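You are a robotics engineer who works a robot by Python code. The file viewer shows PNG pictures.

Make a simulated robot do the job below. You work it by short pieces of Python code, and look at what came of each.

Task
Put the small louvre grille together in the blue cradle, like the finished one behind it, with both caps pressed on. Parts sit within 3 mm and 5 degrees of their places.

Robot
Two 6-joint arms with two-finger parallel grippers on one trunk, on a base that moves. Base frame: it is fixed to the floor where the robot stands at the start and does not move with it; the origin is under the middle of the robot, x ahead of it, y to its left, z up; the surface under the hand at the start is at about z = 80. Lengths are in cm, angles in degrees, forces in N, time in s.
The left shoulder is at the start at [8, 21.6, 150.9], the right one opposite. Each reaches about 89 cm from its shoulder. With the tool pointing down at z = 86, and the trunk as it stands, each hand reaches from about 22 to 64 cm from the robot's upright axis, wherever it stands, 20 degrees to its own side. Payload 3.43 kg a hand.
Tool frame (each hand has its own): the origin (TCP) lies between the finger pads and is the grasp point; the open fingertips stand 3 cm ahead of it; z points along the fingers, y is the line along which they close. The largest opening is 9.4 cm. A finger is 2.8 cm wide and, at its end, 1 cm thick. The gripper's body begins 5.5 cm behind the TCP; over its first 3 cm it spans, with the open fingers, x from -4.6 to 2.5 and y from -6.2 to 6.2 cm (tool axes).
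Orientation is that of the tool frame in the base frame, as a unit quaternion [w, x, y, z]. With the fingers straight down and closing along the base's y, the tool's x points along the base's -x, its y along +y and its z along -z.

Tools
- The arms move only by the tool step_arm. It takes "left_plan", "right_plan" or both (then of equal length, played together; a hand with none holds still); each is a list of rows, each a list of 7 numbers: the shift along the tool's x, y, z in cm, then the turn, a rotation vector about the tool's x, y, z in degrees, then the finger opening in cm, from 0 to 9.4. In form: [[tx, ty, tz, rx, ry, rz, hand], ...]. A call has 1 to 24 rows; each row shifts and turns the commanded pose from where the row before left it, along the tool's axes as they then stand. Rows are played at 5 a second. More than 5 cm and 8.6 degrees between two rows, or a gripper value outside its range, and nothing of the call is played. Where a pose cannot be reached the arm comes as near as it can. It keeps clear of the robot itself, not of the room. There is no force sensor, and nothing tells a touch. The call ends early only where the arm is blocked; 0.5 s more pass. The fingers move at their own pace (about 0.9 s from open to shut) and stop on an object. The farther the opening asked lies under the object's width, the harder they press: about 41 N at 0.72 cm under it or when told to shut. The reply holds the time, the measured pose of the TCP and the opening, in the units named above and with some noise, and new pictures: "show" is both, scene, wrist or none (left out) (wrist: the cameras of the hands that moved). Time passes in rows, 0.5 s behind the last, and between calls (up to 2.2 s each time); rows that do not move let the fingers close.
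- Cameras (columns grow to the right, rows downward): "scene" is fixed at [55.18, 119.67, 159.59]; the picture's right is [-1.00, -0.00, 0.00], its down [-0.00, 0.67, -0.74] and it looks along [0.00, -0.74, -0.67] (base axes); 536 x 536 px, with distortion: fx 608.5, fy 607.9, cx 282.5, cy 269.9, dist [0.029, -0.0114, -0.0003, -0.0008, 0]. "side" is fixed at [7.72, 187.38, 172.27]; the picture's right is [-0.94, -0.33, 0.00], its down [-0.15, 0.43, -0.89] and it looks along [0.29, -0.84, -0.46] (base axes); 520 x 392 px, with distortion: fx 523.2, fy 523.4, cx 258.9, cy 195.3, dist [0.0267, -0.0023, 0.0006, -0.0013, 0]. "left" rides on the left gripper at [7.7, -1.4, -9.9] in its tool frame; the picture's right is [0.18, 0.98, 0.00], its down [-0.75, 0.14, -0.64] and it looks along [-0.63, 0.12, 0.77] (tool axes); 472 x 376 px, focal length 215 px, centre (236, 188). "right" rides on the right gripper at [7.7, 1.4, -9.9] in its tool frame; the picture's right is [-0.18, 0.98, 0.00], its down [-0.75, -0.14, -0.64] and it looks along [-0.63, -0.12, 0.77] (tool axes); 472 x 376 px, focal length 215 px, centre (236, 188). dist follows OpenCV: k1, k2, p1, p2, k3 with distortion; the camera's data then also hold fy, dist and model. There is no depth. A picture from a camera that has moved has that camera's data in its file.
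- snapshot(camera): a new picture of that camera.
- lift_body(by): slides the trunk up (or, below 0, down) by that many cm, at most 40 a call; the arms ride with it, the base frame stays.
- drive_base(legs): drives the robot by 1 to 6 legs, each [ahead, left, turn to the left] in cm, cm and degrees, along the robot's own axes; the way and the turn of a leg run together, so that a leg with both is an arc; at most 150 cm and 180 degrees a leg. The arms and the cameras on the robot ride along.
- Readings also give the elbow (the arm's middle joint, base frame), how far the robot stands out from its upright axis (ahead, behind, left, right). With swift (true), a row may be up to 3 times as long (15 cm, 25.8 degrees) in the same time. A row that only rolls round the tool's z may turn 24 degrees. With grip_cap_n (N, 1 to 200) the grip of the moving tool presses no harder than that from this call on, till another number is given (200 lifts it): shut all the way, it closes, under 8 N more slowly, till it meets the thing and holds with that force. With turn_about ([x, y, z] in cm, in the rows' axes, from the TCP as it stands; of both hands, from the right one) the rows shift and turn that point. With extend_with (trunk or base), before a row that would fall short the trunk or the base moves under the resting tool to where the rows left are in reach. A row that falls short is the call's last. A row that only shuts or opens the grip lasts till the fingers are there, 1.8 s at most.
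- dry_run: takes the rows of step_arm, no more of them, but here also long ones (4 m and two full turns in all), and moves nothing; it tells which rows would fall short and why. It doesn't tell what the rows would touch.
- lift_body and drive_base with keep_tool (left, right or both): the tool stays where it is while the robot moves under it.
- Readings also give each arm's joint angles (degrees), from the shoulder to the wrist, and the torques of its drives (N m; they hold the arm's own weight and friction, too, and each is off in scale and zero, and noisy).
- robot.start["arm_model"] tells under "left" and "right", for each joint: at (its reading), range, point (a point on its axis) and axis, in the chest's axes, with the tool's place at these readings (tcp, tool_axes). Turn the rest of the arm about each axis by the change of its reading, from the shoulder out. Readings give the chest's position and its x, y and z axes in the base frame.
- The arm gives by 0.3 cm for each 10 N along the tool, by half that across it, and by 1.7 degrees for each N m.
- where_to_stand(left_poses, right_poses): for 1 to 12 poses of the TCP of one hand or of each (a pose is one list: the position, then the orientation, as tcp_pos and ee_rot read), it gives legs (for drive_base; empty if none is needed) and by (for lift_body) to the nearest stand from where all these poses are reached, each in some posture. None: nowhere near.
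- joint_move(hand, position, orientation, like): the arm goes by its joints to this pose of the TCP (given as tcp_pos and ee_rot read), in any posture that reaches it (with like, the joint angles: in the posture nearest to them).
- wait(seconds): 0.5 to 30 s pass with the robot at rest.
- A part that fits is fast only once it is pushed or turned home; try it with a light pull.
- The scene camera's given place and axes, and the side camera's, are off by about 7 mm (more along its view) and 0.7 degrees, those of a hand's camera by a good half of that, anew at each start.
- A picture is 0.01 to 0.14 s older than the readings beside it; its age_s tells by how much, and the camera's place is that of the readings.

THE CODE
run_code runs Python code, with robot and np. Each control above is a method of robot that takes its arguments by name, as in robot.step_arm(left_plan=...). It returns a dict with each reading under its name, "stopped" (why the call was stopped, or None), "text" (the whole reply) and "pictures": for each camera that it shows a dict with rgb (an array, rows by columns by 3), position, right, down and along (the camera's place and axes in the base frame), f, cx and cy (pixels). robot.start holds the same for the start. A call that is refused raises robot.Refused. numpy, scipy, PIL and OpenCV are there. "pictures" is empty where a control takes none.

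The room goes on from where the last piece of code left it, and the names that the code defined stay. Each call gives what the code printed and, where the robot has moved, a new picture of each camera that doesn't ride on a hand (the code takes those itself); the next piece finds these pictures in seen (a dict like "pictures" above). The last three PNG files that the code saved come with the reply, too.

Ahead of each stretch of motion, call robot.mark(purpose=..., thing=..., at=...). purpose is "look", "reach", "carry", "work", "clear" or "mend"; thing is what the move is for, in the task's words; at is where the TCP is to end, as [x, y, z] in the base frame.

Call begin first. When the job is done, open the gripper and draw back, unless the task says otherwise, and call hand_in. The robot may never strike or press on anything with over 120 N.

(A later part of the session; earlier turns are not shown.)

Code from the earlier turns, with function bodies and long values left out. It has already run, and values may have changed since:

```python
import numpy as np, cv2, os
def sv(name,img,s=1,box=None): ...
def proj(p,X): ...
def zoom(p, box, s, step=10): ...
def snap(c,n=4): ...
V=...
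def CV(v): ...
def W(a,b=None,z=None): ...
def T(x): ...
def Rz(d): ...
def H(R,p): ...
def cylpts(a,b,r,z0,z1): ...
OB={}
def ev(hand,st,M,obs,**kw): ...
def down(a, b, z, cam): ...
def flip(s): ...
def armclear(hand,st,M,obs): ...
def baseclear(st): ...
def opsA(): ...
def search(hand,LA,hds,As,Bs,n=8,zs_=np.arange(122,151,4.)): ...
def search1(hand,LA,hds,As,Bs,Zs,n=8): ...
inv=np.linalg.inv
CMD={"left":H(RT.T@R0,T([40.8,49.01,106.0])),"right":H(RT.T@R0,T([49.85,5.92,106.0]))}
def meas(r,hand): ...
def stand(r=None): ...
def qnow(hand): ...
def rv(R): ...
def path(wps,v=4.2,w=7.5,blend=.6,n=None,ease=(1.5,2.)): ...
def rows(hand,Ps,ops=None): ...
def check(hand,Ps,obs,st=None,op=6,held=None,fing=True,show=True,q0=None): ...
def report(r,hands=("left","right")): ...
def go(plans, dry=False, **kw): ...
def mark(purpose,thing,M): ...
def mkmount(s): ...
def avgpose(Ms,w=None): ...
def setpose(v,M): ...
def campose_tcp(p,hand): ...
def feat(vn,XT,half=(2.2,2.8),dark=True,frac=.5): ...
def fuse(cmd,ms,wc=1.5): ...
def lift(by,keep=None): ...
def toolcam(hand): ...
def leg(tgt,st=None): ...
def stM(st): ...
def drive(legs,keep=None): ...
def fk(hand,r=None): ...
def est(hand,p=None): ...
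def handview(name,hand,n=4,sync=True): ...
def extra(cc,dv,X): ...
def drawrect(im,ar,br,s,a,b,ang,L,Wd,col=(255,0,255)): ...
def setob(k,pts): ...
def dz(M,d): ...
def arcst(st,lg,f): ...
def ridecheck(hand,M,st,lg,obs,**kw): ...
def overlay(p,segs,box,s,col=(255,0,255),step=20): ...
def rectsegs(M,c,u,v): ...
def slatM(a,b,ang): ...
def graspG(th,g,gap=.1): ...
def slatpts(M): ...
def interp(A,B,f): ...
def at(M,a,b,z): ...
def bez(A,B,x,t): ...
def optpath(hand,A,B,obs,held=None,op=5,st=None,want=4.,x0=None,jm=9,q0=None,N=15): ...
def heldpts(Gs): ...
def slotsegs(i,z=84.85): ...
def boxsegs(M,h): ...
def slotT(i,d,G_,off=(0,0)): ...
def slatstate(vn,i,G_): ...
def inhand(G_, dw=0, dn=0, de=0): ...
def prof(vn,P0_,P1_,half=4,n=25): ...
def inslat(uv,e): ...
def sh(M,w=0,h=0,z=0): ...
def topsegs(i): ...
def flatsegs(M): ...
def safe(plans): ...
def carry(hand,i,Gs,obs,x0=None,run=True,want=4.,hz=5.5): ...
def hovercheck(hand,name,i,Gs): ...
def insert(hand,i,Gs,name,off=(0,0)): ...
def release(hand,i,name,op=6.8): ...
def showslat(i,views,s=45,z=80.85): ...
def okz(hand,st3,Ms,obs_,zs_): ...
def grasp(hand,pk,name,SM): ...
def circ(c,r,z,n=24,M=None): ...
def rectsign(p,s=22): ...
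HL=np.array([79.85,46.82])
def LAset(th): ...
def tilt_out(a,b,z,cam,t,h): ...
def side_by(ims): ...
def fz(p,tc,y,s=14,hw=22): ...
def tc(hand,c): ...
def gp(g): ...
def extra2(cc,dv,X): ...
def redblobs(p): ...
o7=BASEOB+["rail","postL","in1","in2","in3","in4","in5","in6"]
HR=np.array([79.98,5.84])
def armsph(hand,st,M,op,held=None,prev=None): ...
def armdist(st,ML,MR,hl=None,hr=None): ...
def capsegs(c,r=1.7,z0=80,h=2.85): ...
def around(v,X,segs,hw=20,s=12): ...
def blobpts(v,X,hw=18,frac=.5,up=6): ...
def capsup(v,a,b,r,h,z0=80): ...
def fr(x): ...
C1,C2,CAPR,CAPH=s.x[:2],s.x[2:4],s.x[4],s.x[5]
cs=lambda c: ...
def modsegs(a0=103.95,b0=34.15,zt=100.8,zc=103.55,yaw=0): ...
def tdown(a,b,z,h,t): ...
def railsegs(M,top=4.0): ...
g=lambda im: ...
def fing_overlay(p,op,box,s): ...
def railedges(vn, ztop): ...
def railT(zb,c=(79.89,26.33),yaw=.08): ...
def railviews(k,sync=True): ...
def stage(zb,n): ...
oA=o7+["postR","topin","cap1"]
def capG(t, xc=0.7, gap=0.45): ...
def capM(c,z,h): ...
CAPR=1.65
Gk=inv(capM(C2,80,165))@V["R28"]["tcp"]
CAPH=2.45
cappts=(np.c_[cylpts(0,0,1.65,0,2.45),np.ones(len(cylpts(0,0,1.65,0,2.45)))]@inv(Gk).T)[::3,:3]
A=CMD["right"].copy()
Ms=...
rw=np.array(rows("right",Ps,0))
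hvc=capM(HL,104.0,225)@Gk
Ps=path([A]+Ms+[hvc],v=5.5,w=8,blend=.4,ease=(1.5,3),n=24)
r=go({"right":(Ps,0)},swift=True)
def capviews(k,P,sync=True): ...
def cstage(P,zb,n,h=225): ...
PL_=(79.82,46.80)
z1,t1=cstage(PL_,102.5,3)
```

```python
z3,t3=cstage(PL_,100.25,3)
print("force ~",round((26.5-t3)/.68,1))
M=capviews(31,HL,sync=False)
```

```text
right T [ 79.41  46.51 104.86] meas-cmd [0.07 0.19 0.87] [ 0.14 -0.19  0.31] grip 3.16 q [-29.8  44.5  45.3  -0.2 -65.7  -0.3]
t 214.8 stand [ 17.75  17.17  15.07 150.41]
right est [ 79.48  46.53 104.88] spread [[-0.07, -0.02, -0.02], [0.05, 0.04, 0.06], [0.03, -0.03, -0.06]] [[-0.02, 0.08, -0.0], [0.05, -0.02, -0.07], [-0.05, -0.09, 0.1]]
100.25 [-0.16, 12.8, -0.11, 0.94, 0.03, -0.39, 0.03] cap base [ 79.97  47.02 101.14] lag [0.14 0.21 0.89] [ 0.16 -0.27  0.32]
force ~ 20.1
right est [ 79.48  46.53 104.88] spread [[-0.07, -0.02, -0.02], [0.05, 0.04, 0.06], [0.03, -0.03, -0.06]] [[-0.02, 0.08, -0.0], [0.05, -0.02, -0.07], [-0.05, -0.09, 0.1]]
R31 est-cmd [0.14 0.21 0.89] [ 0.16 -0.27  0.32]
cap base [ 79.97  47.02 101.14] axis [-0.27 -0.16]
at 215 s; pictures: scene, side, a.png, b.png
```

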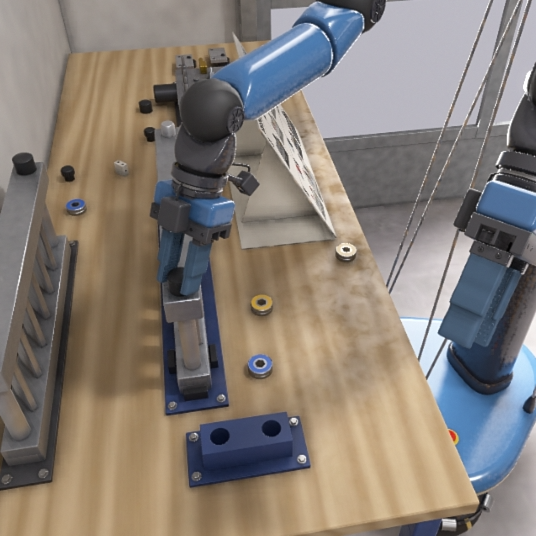

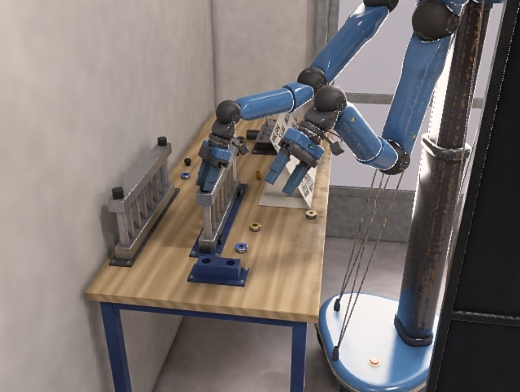

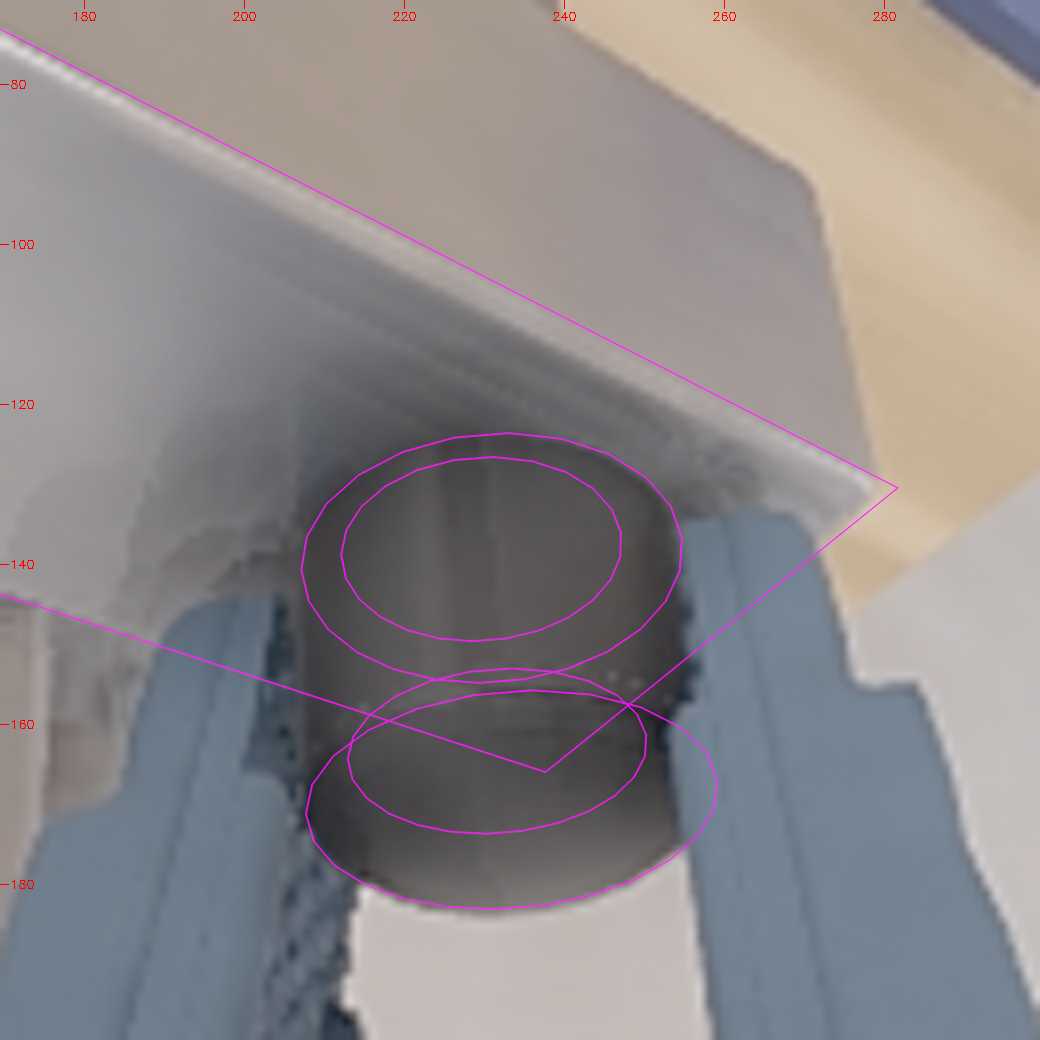

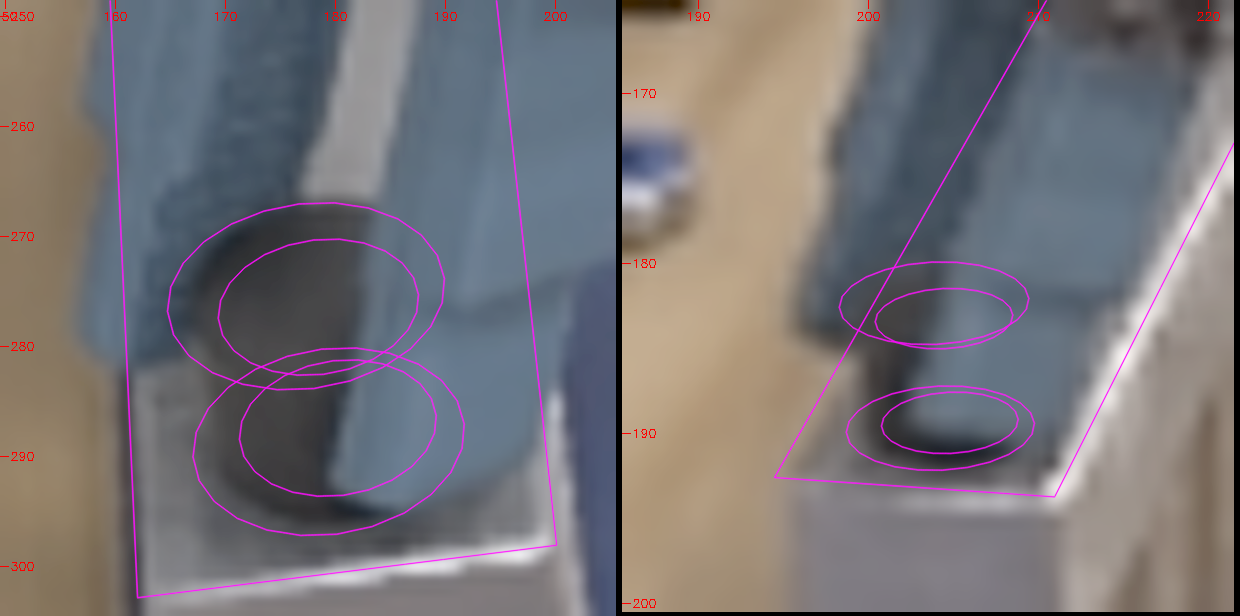

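```python
z3,t3=cstage((79.76,46.73),99.75,2)
print("force ~",round((26.5-t3)/.68,1))
p=handview("R32","right",sync=False)
z4,t4=cstage(PL_,101.65,4)
ts=[]
M=capviews(33,HL,sync=False)
```

```text
right T [ 79.38  46.51 104.74] meas-cmd [0.1  0.26 1.25] [ 0.35 -0.88  0.35] grip 3.16 q [-29.8  44.   45.9  -0.3 -65.3  -0.2]
t 215.4 stand [ 17.48  17.11  15.08 150.48]
right est [ 79.35  46.49 104.82] spread [[0.03, 0.03, -0.08], [0.03, 0.02, 0.06], [-0.08, -0.07, 0.02]] [[-0.03, -0.04, 0.01], [-0.01, 0.0, -0.01], [0.06, 0.05, -0.01]]
99.75 [0.51, 6.41, -0.11, -1.54, 0.23, -1.04, -0.06] cap base [ 79.88  46.99 101.08] lag [0.07 0.24 1.32] [ 0.38 -0.84  0.34]
force ~ 29.5
right est [ 79.35  46.49 104.82] spread [[0.03, 0.03, -0.08], [0.03, 0.02, 0.06], [-0.08, -0.07, 0.02]] [[-0.03, -0.04, 0.01], [-0.01, 0.0, -0.01], [0.06, 0.05, -0.01]]
R32 est-cmd [0.07 0.24 1.32] [ 0.38 -0.84  0.34]
right T [ 79.47  46.38 105.23] meas-cmd [ 0.13  0.06 -0.16] [ 0.29 -0.29  0.38] grip 3.16 q [-29.8  43.3  48.5  -0.2 -67.4  -0.3]
t 216.7 stand [ 17.88  17.21  15.08 150.43]
right est [ 79.41  46.37 105.23] spread [[0.06, 0.01, 0.0], [-0.01, 0.04, -0.01], [-0.07, -0.07, 0.01]] [[0.04, 0.1, -0.05], [-0.03, -0.07, 0.05], [-0.01, -0.05, -0.0]]
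101.65 [0.27, 25.75, -0.08, 5.02, -0.03, 0.19, 0.03] cap base [ 79.91  46.87 101.49] lag [ 0.07  0.05 -0.17] [ 0.25 -0.39  0.42]
right est [ 79.41  46.37 105.23] spread [[0.06, 0.01, 0.0], [-0.01, 0.04, -0.01], [-0.07, -0.07, 0.01]] [[0.04, 0.1, -0.05], [-0.03, -0.07, 0.05], [-0.01, -0.05, -0.0]]
R33 est-cmd [ 0.07  0.05 -0.17] [ 0.25 -0.39  0.42]
cap base [ 79.91  46.87 101.49] axis [-0.39 -0.25]
at 217 s; pictures: scene, side, a.png, b.png
```

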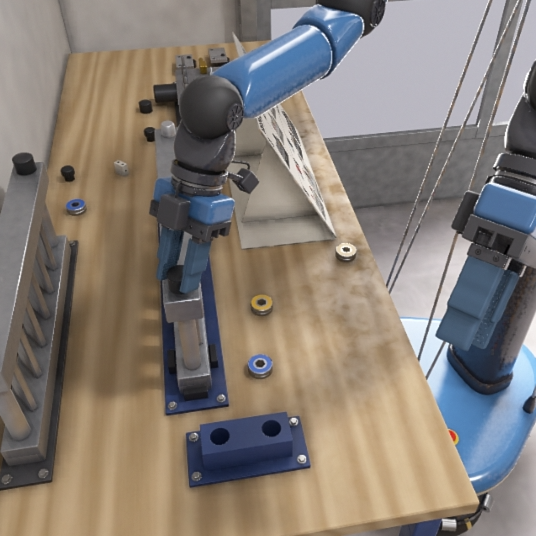

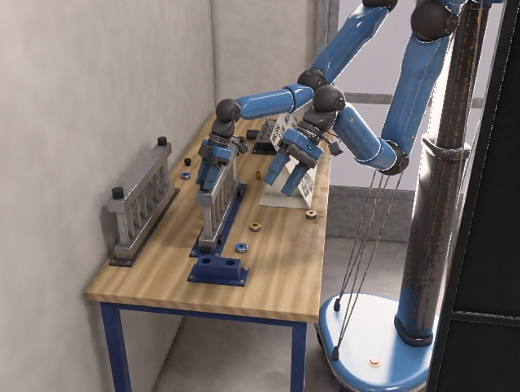

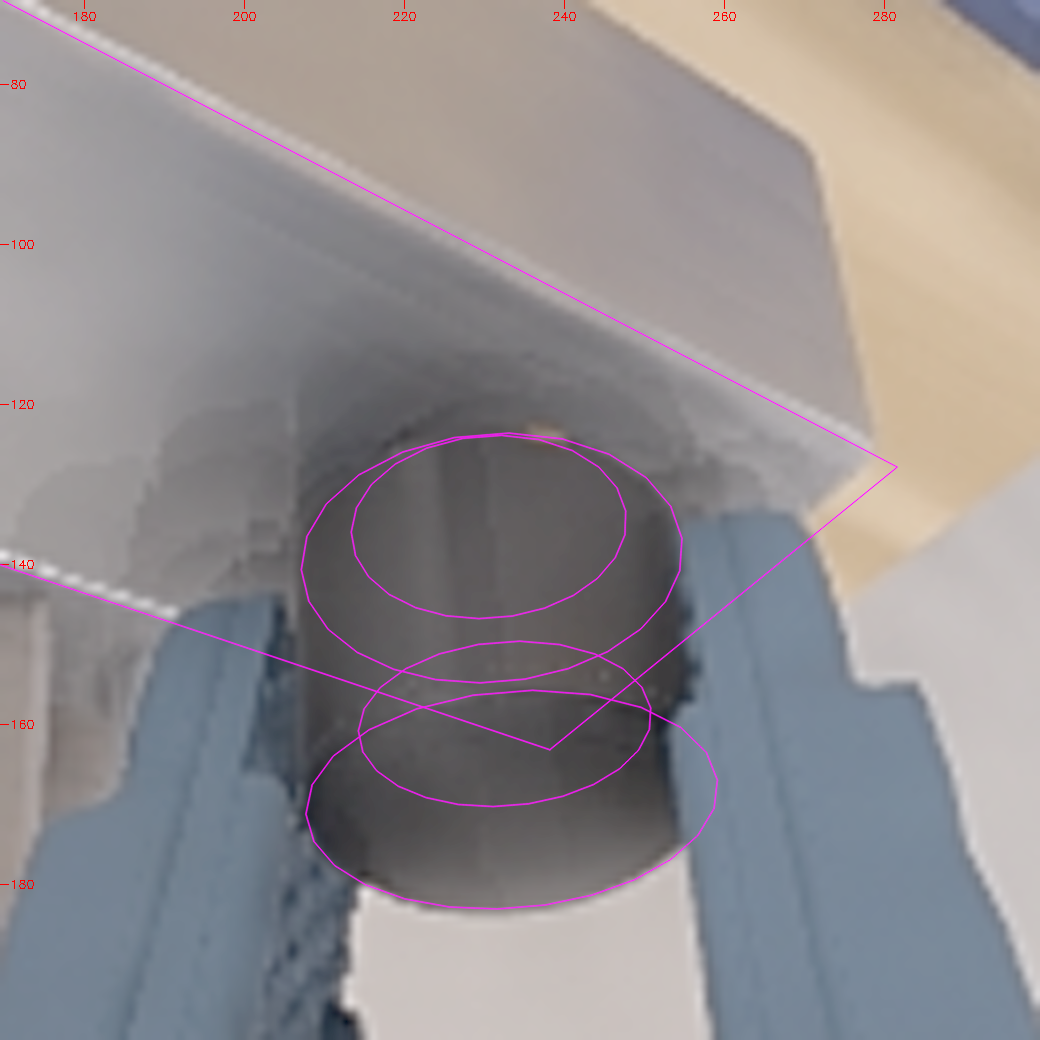

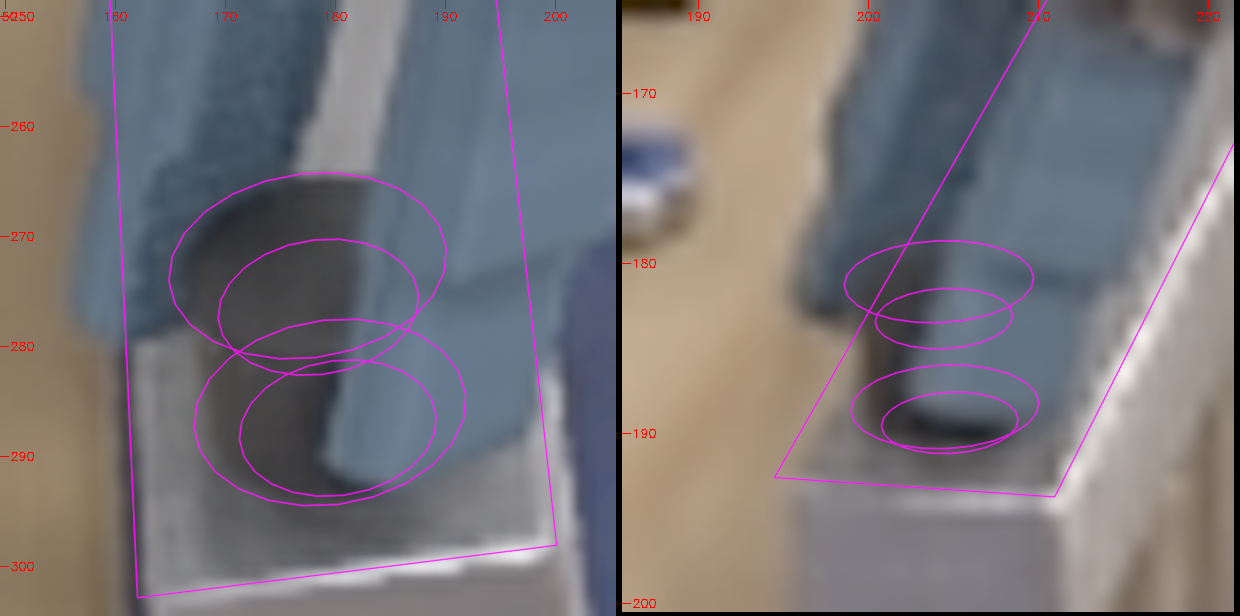

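```python
def unwrap(v,P,z0=84.9,z1=97,s=30):
    p=CV(v); c=T(p["position"]); h=np.arctan2(c[1]-P[1],c[0]-P[0]); th=h+np.linspace(-1.2,1.2,90); zs=np.linspace(z1,z0,int((z1-z0)*s))
    Tt,Zz=np.meshgrid(th,zs); X=np.stack([P[0]+1.2*np.cos(Tt),P[1]+1.2*np.sin(Tt),Zz],-1).reshape(-1,3)
    uv=proj(p,W(X)).reshape(len(zs),90,2).astype(np.float32); return cv2.remap(p["rgb"].astype(np.float32),uv[...,0],uv[...,1],cv2.INTER_CUBIC)
ims=[]
for v in("R30","R31","R33","S130","S131","S133"):
    u=unwrap(v,HL).mean(2); hp=u-cv2.GaussianBlur(u,(0,0),1,sigmaY=25); ims.append(np.repeat(np.clip(128+hp*14,0,255)[...,None],3,2).astype(np.uint8))
sv("a.png",cv2.resize(side_by(ims),None,fx=2,fy=2))
sv("b.png",side_by([zoom(V[v],(170,0,290,130),5,20) for v in("R31","R33")]))
sv("c.png",side_by([g(zoom(V[v],(200,140,280,230),8,20)) for v in("L37","L42")]))
```

```text
at 217 s; pictures: a.png, b.png, c.png
```

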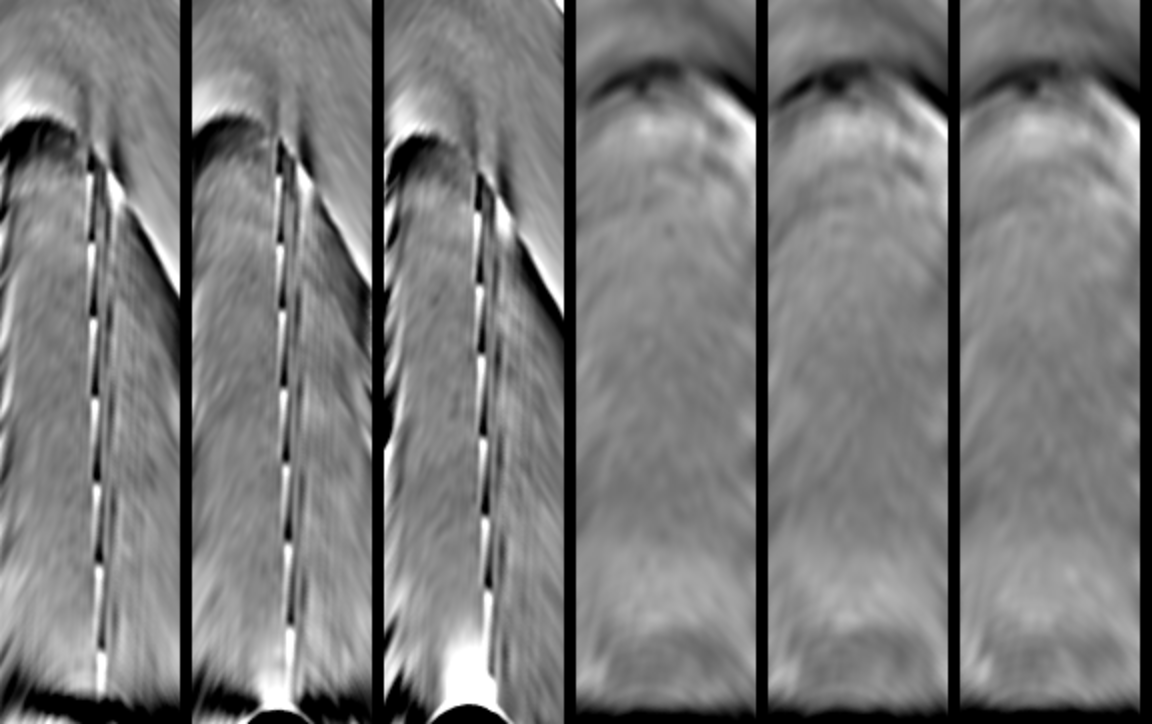

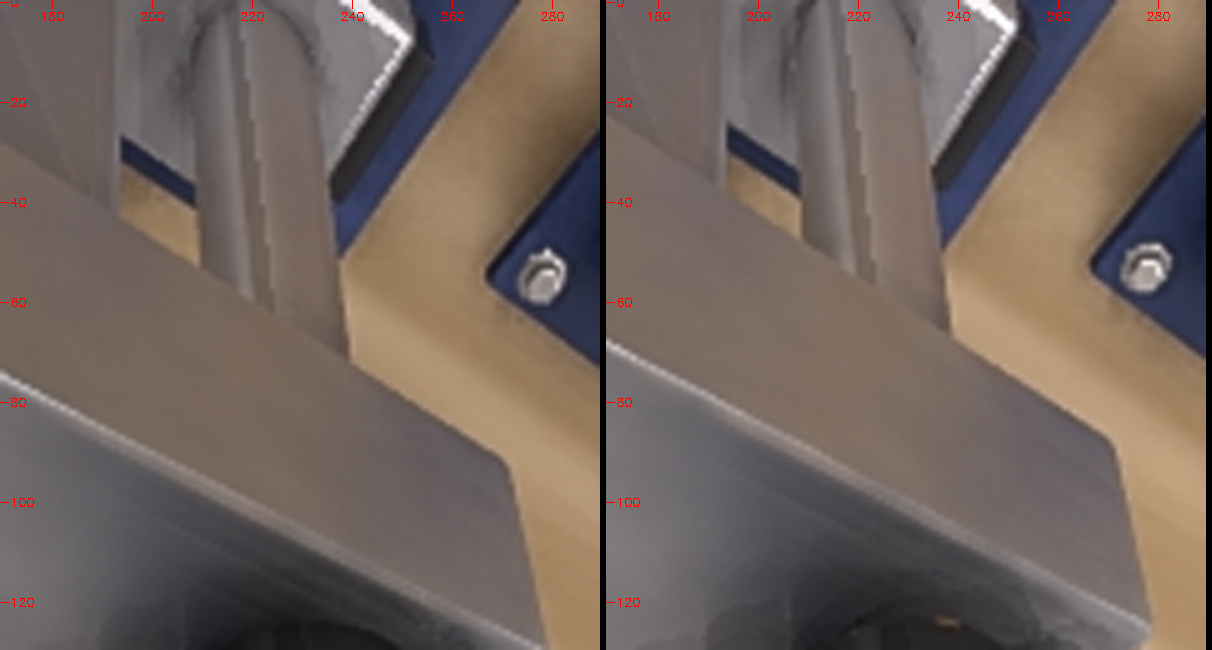

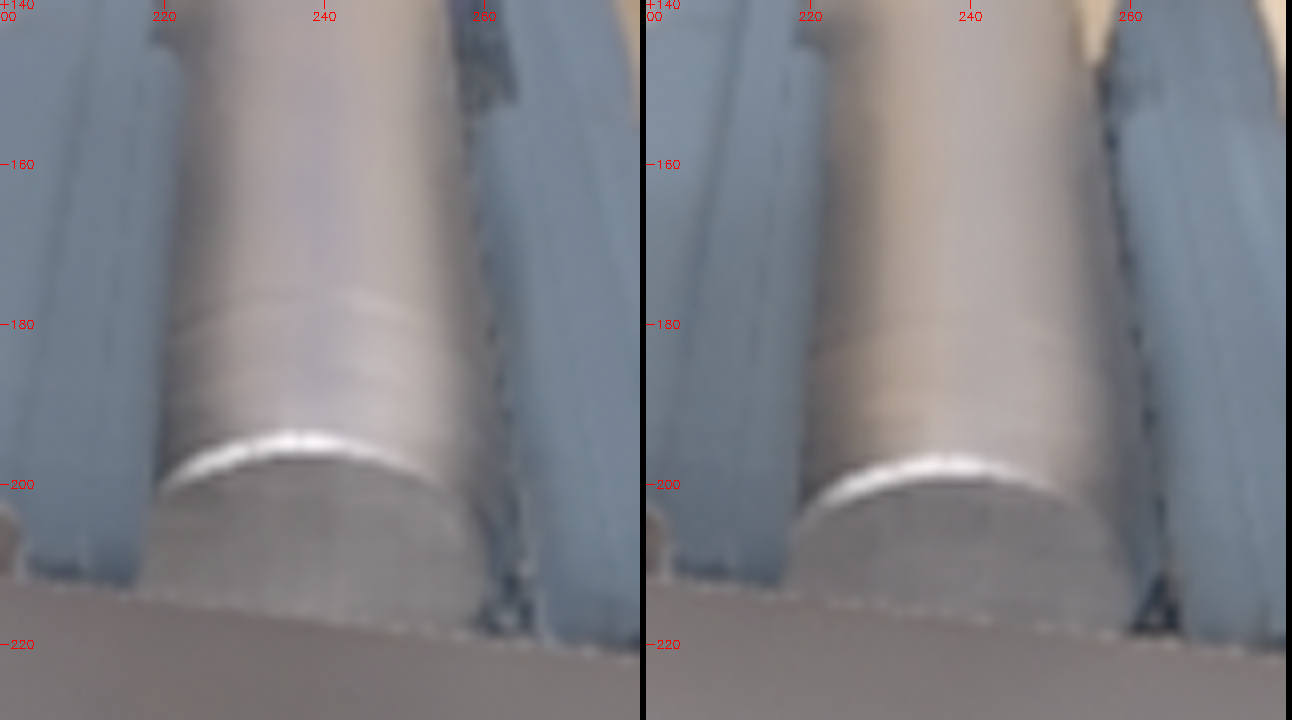

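```python
z4,t4=cstage((79.83,46.81),103.85,3)
M=capviews(34,HL,sync=False)
sv("c.png",side_by([g(zoom(V[v],(170,0,300,190),5,20)) for v in("R29","R34")]))
```

```text
right T [ 79.36  46.49 107.29] meas-cmd [ 0.    0.15 -0.3 ] [0.05 0.02 0.43] grip 3.16 q [-29.8  43.4  52.1  -0.1 -71.5  -0.3]
t 217.7 stand [ 17.93  17.24  15.08 150.44]
right est [ 79.43  46.48 107.33] spread [[-0.07, 0.0, -0.04], [0.13, 0.1, 0.08], [-0.07, -0.14, -0.06]] [[0.02, 0.08, 0.02], [-0.01, -0.08, -0.02], [-0.01, -0.0, -0.0]]
103.85 [0.26, 25.98, -0.03, 5.19, 0.03, 0.12, 0.05] cap base [ 79.91  46.97 103.59] lag [ 0.08  0.15 -0.26] [ 0.03 -0.07  0.41]
right est [ 79.43  46.48 107.33] spread [[-0.07, 0.0, -0.04], [0.13, 0.1, 0.08], [-0.07, -0.14, -0.06]] [[0.02, 0.08, 0.02], [-0.01, -0.08, -0.02], [-0.01, -0.0, -0.0]]
R34 est-cmd [ 0.08  0.15 -0.26] [ 0.03 -0.07  0.41]
cap base [ 79.91  46.97 103.59] axis [-0.07 -0.03]
at 218 s; pictures: scene, side, a.png, b.png, c.png
```

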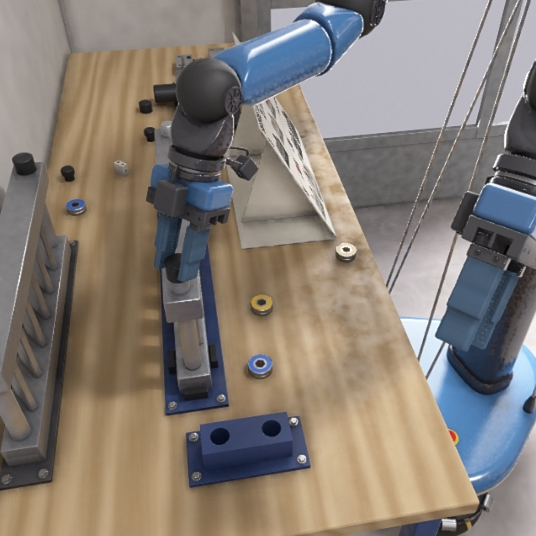

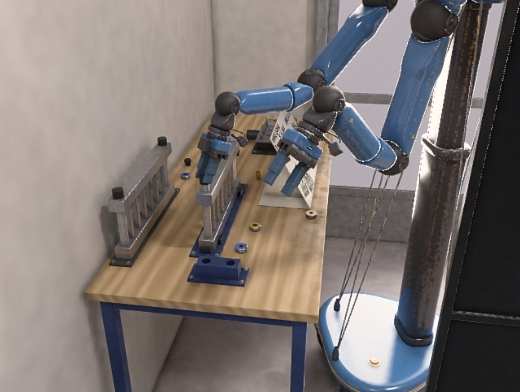

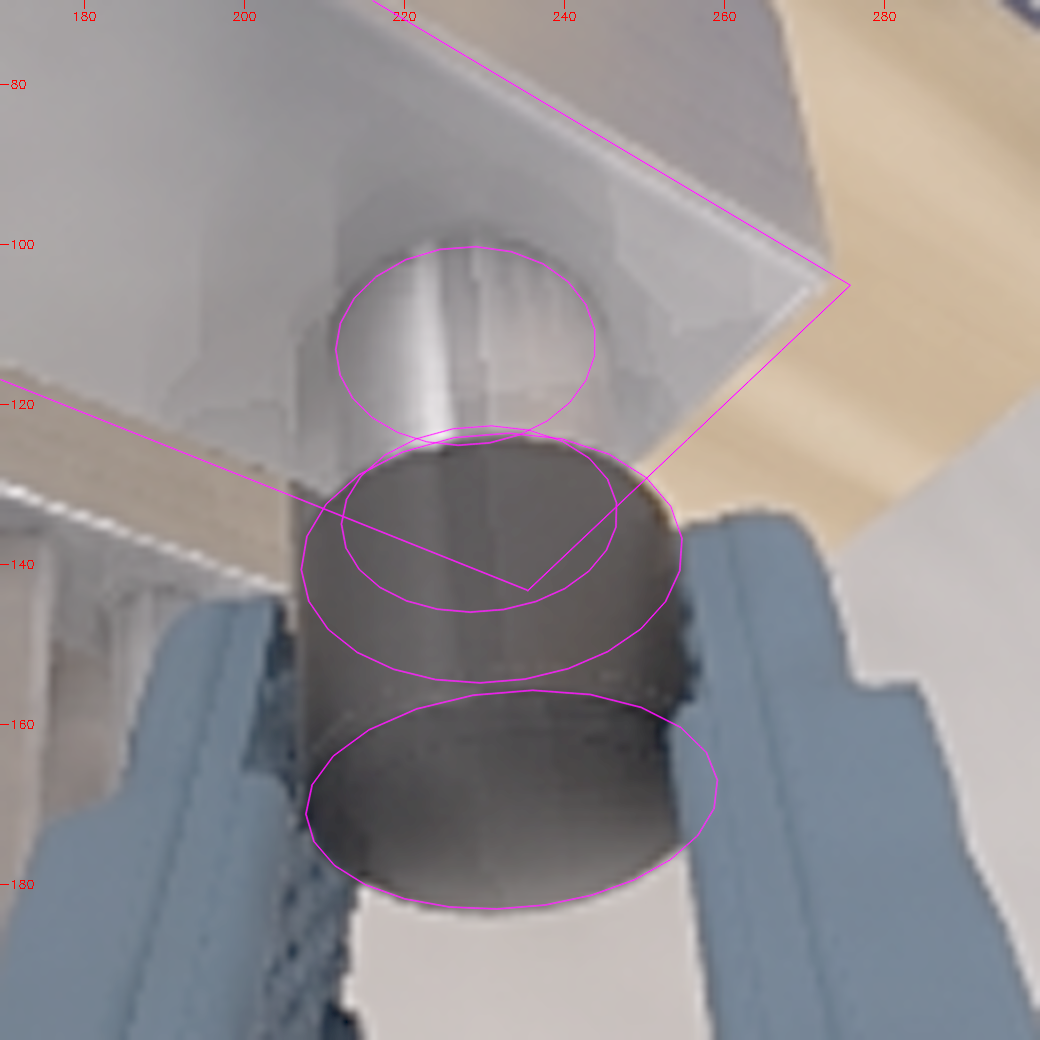

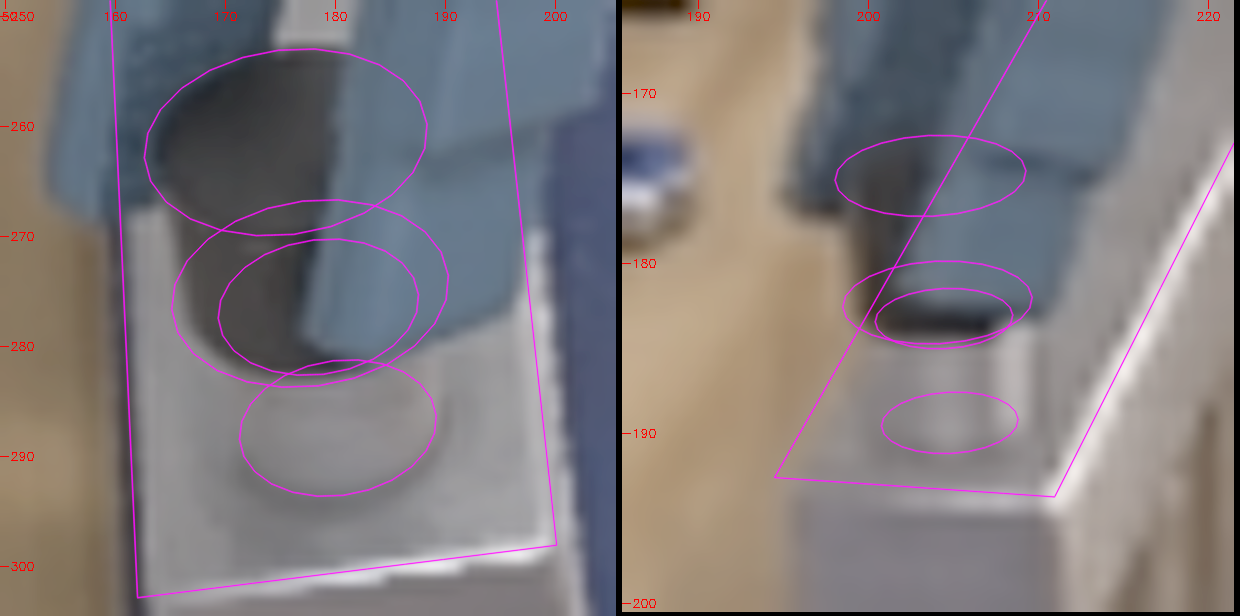

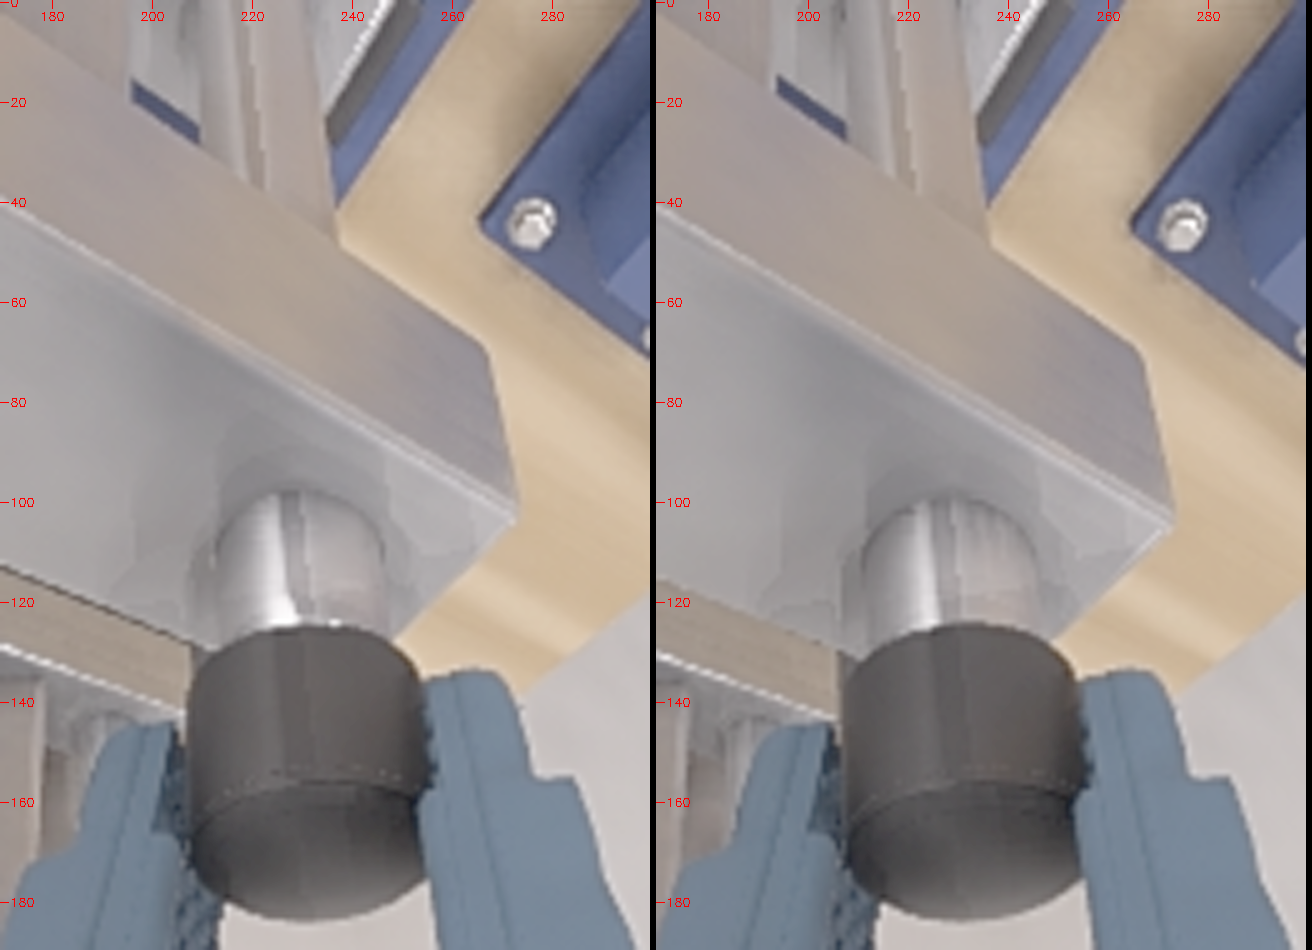

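```python
sv("a.png",side_by([zoom(V[v],(205,92,255,132),14,10) for v in("R29","R34")]))
ims=[]
for v in("R29","R34"):
    u=unwrap(v,HL,101.0,103.6,120); ims.append(cv2.resize(np.clip(u,0,255).astype(np.uint8),None,fx=4,fy=2))
sv("b.png",side_by(ims))
sv("c.png",side_by([g(zoom(V[v],(170,335,215,380),14,10)) for v in("S129","S134")]))
```

```text
at 218 s; pictures: a.png, b.png, c.png
```

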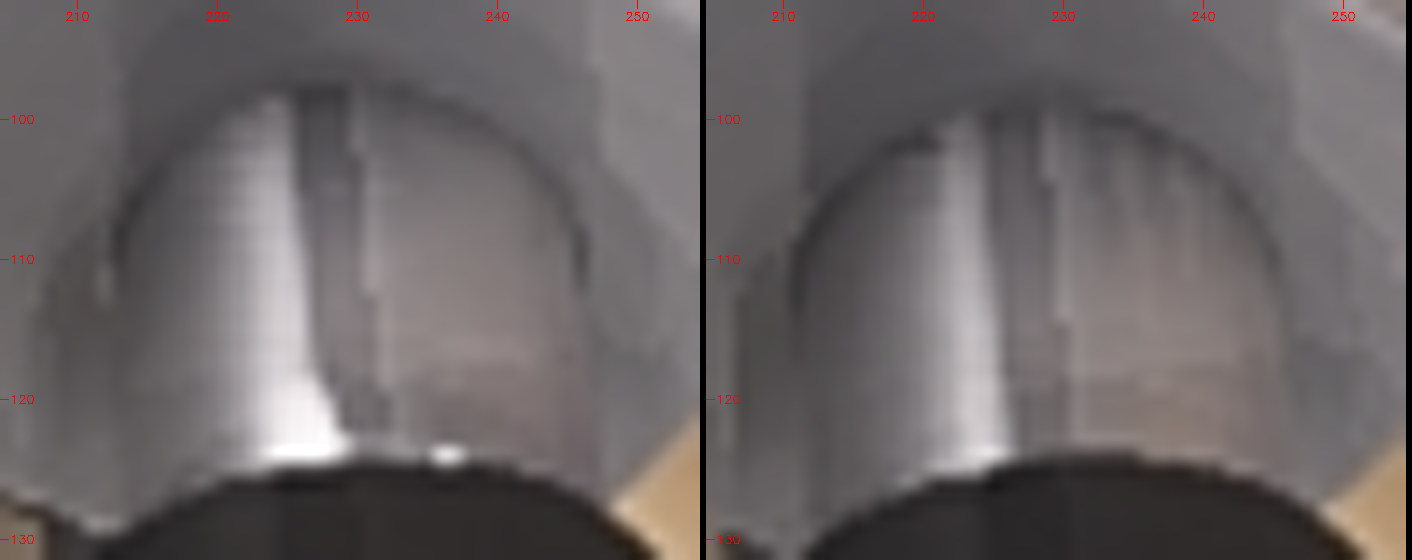

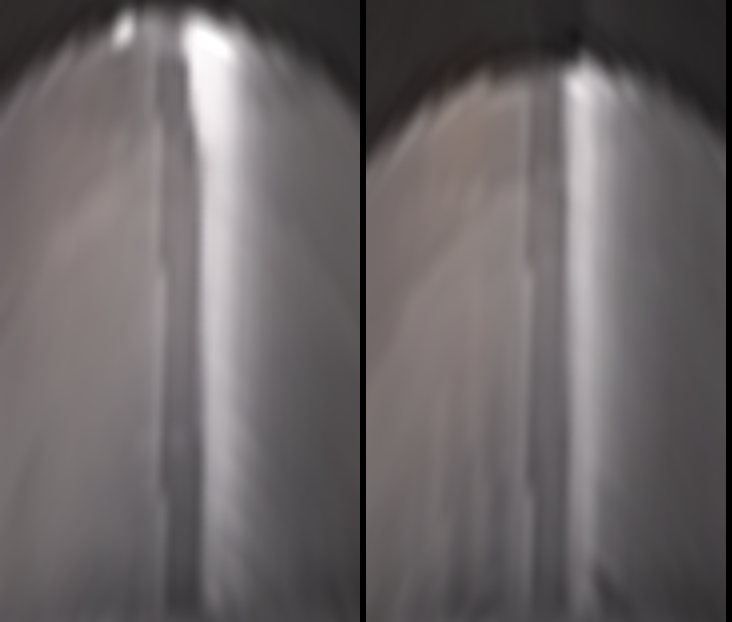

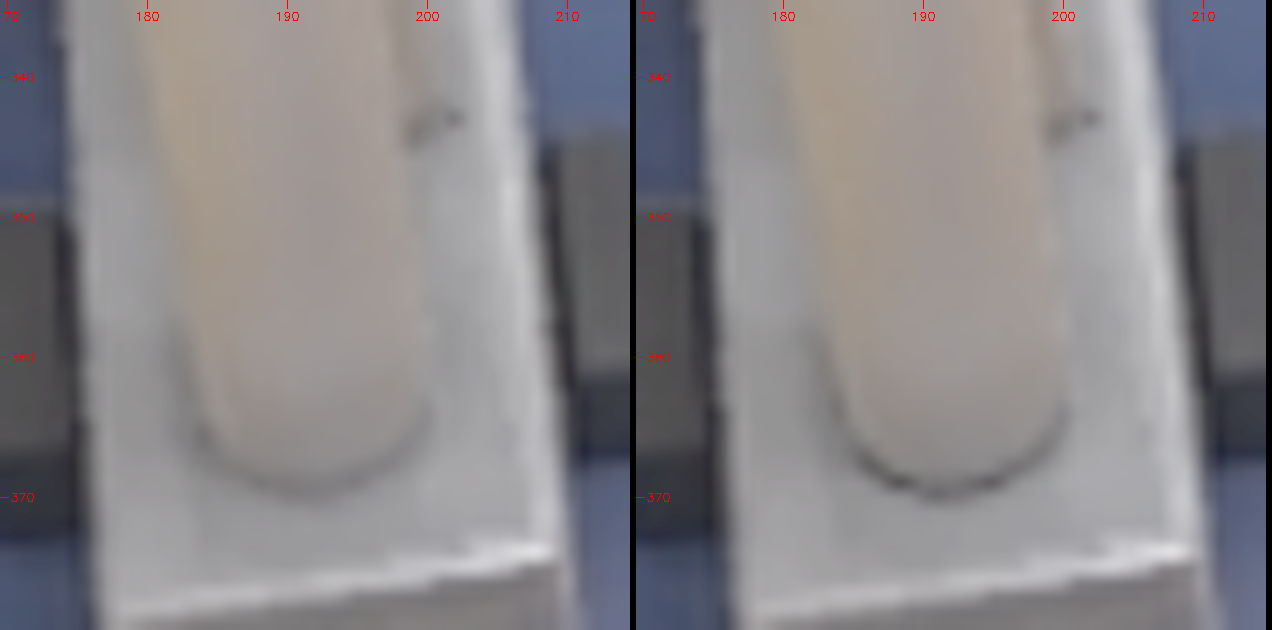

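```python
z4,t4=cstage((79.79,46.75),101.5,3)
if z4<101.8: z4,t4=cstage((79.77,46.73),100.3,3)
M=capviews(35,HL,sync=False)
```

```text
right T [ 79.4   46.4  104.91] meas-cmd [ 0.09  0.13 -0.33] [0.05 0.02 0.43] grip 3.16 q [-29.8  43.7  47.6  -0.1 -67.2  -0.3]
t 218.6 stand [ 17.92  17.23  15.08 150.44]
right est [ 79.43  46.45 105.06] spread [[-0.03, -0.06, -0.15], [0.07, 0.12, 0.13], [-0.06, -0.1, 0.04]] [[-0.03, 0.07, 0.0], [0.03, -0.01, 0.0], [0.01, -0.09, -0.01]]
101.5 [0.5, 25.53, -0.14, 5.15, 0.05, 0.03, 0.0] cap base [ 79.91  46.94 101.32] lag [ 0.12  0.18 -0.18] [ 0.09 -0.06  0.43]
right T [ 79.44  46.42 104.74] meas-cmd [0.15 0.17 0.7 ] [ 0.11 -0.46  0.32] grip 3.16 q [-29.8  44.2  45.8  -0.2 -65.8  -0.2]
t 219.4 stand [ 17.85  17.19  15.07 150.46]
right est [ 79.39  46.41 104.83] spread [[0.05, 0.01, -0.09], [-0.15, -0.04, 0.1], [0.14, 0.05, -0.01]] [[-0.07, -0.08, -0.04], [0.06, 0.07, 0.06], [0.02, 0.01, -0.04]]
100.3 [-0.18, 13.79, -0.05, 0.96, 0.16, -0.58, 0.06] cap base [ 79.89  46.91 101.09] lag [0.1  0.16 0.79] [ 0.18 -0.38  0.36]
right est [ 79.39  46.41 104.83] spread [[0.05, 0.01, -0.09], [-0.15, -0.04, 0.1], [0.14, 0.05, -0.01]] [[-0.07, -0.08, -0.04], [0.06, 0.07, 0.06], [0.02, 0.01, -0.04]]
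R35 est-cmd [0.1  0.16 0.79] [ 0.18 -0.38  0.36]
cap base [ 79.89  46.91 101.09] axis [-0.38 -0.18]
at 219 s; pictures: scene, side, a.png, b.png
```

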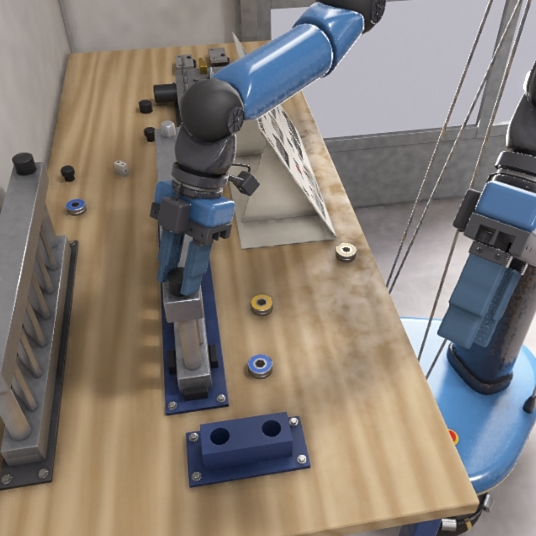

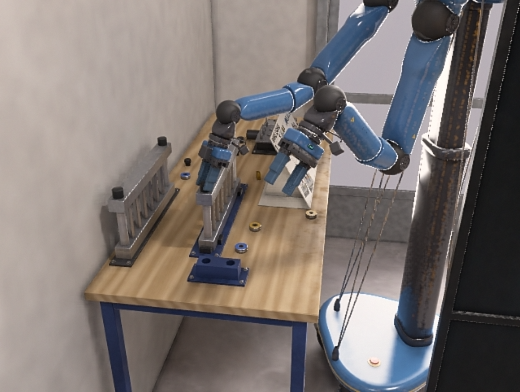

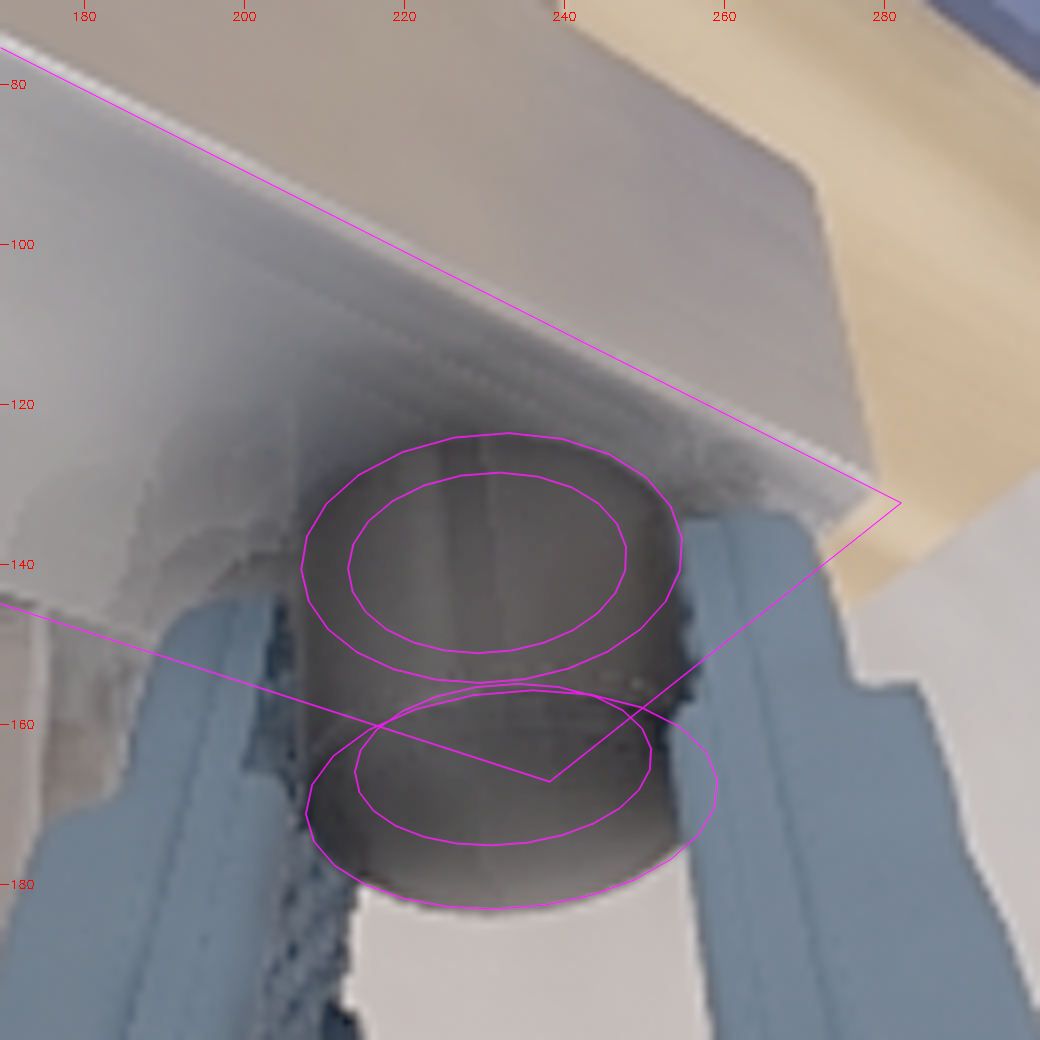

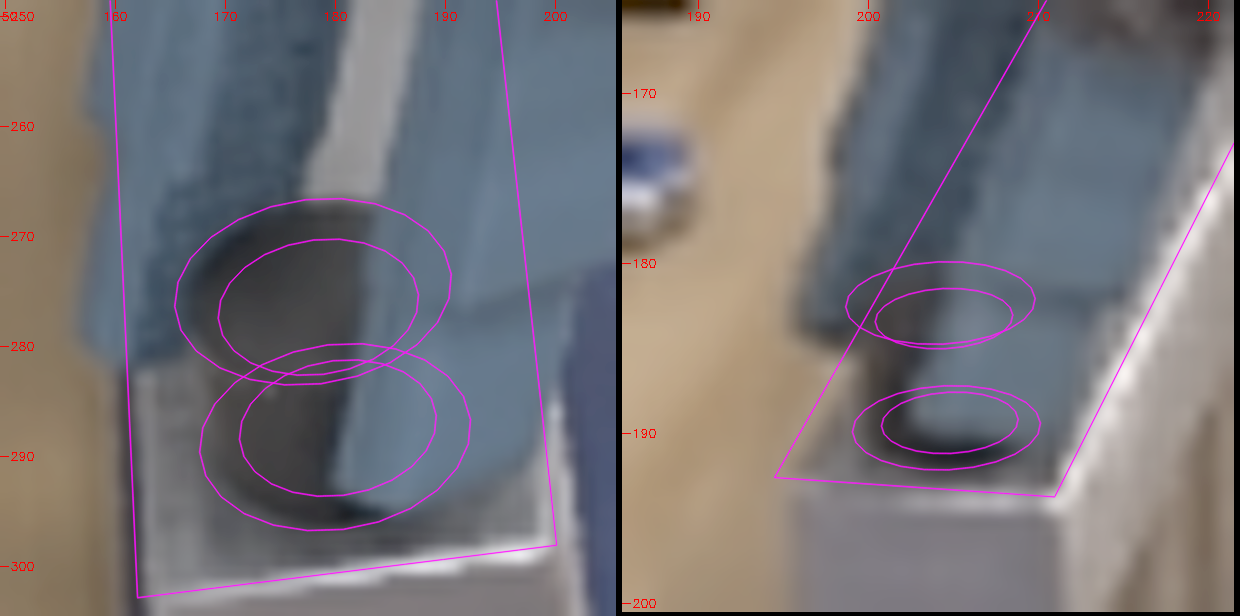

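```python
setob("capL",cylpts(*HL,1.65,101.15,103.65)); oB=o7+["postR","topin","capL"]
zs_=np.array([138,142,144,146,148,150.5])
for t in(0,8):
  G_=capG(t,.5); res=[]
  for hd in (0,5,10,15):
    for a in (16,18,20,22,24):
      for bb in np.arange(-24,3,3.):
        bc=baseclear((a,bb,hd))
        if bc<5: continue
        s3=(a,bb,hd)
        A_=dict(c1=okz("right",s3,[capM(C1,80,180)@G_,capM(C1,86,180)@G_],oB,zs_),capR=okz("right",s3,[capM(HR,101.2,205)@G_,capM(HR,104.5,205)@G_],oB,zs_))
        m={k:v.max() for k,v in A_.items()}; j=np.min(list(A_.values()),0)
        res.append((j.max(),(a,float(bb),hd),float(bc),zs_[j.argmax()]," ".join("%s:%.1f@%d-%d"%(k,m[k],zs_[v>min(m[k]-.5,3)].min(),zs_[v>min(m[k]-.5,3)].max()) for k,v in A_.items())))
  print(t)
  for r_ in sorted(res,key=lambda r:-r[0])[:6]: print(round(r_[0],1),r_[1:])
X=OB["feeder"]; print(X[X[:,2]>88].min(0),X[X[:,2]>88].max(0),X[X[:,0]>80].min(0),X[X[:,0]>80].max(0))
sv("a.png",g(overlay(CV("R16"),cs(C1),(300,0,472,200),5)))
sv("b.png",g(overlay(CV("R15"),cs(C1)+[((84,-42,85.5),(84,-50,85.5)),((75,-36,89.5),(75,-57,89.5))],(260,0,472,150),5)))
sv("c.png",g(overlay(CV("D41"),cs(C1)+[((75,-36,89.5),(75,-57,89.5))],(230,105,290,160),14)))
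```

```text
0
7.8 ((24, -21.0, 15), 9.1, np.float64(146.0), 'c1:11.8@138-148 capR:7.8@142-146')
6.6 ((22, -21.0, 15), 11.1, np.float64(142.0), 'c1:11.1@138-144 capR:6.6@138-142')
6.4 ((22, -18.0, 10), 10.1, np.float64(142.0), 'c1:10.2@138-142 capR:6.4@138-142')
6.0 ((24, -18.0, 10), 8.1, np.float64(144.0), 'c1:10.2@138-144 capR:9.3@142-148')
5.7 ((20, -18.0, 15), 13.1, np.float64(142.0), 'c1:9.9@138-142 capR:7.2@142-144')
5.3 ((22, -18.0, 15), 11.1, np.float64(144.0), 'c1:9.8@138-144 capR:8.5@142-148')
8
11.5 ((24, -21.0, 15), 9.1, np.float64(150.5), 'c1:11.5@138-150 capR:11.8@142-150')
11.4 ((24, -21.0, 10), 8.1, np.float64(148.0), 'c1:11.4@138-148 capR:11.8@138-148')
11.3 ((22, -21.0, 10), 10.1, np.float64(146.0), 'c1:11.3@138-146 capR:11.9@138-146')
11.2 ((24, -24.0, 15), 9.1, np.float64(148.0), 'c1:11.5@138-150 capR:12.1@138-148')
11.2 ((20, -21.0, 15), 13.1, np.float64(146.0), 'c1:11.3@138-146 capR:12.9@138-148')
11.1 ((22, -21.0, 15), 11.1, np.float64(148.0), 'c1:11.4@138-148 capR:13.3@138-150')
[ 68.         -55.          88.21428571] [ 77.  -37.   89.5] [ 80.1 -50.5  80. ] [ 84.3 -44.5  86. ]
at 219 s; pictures: a.png, b.png, c.png
```

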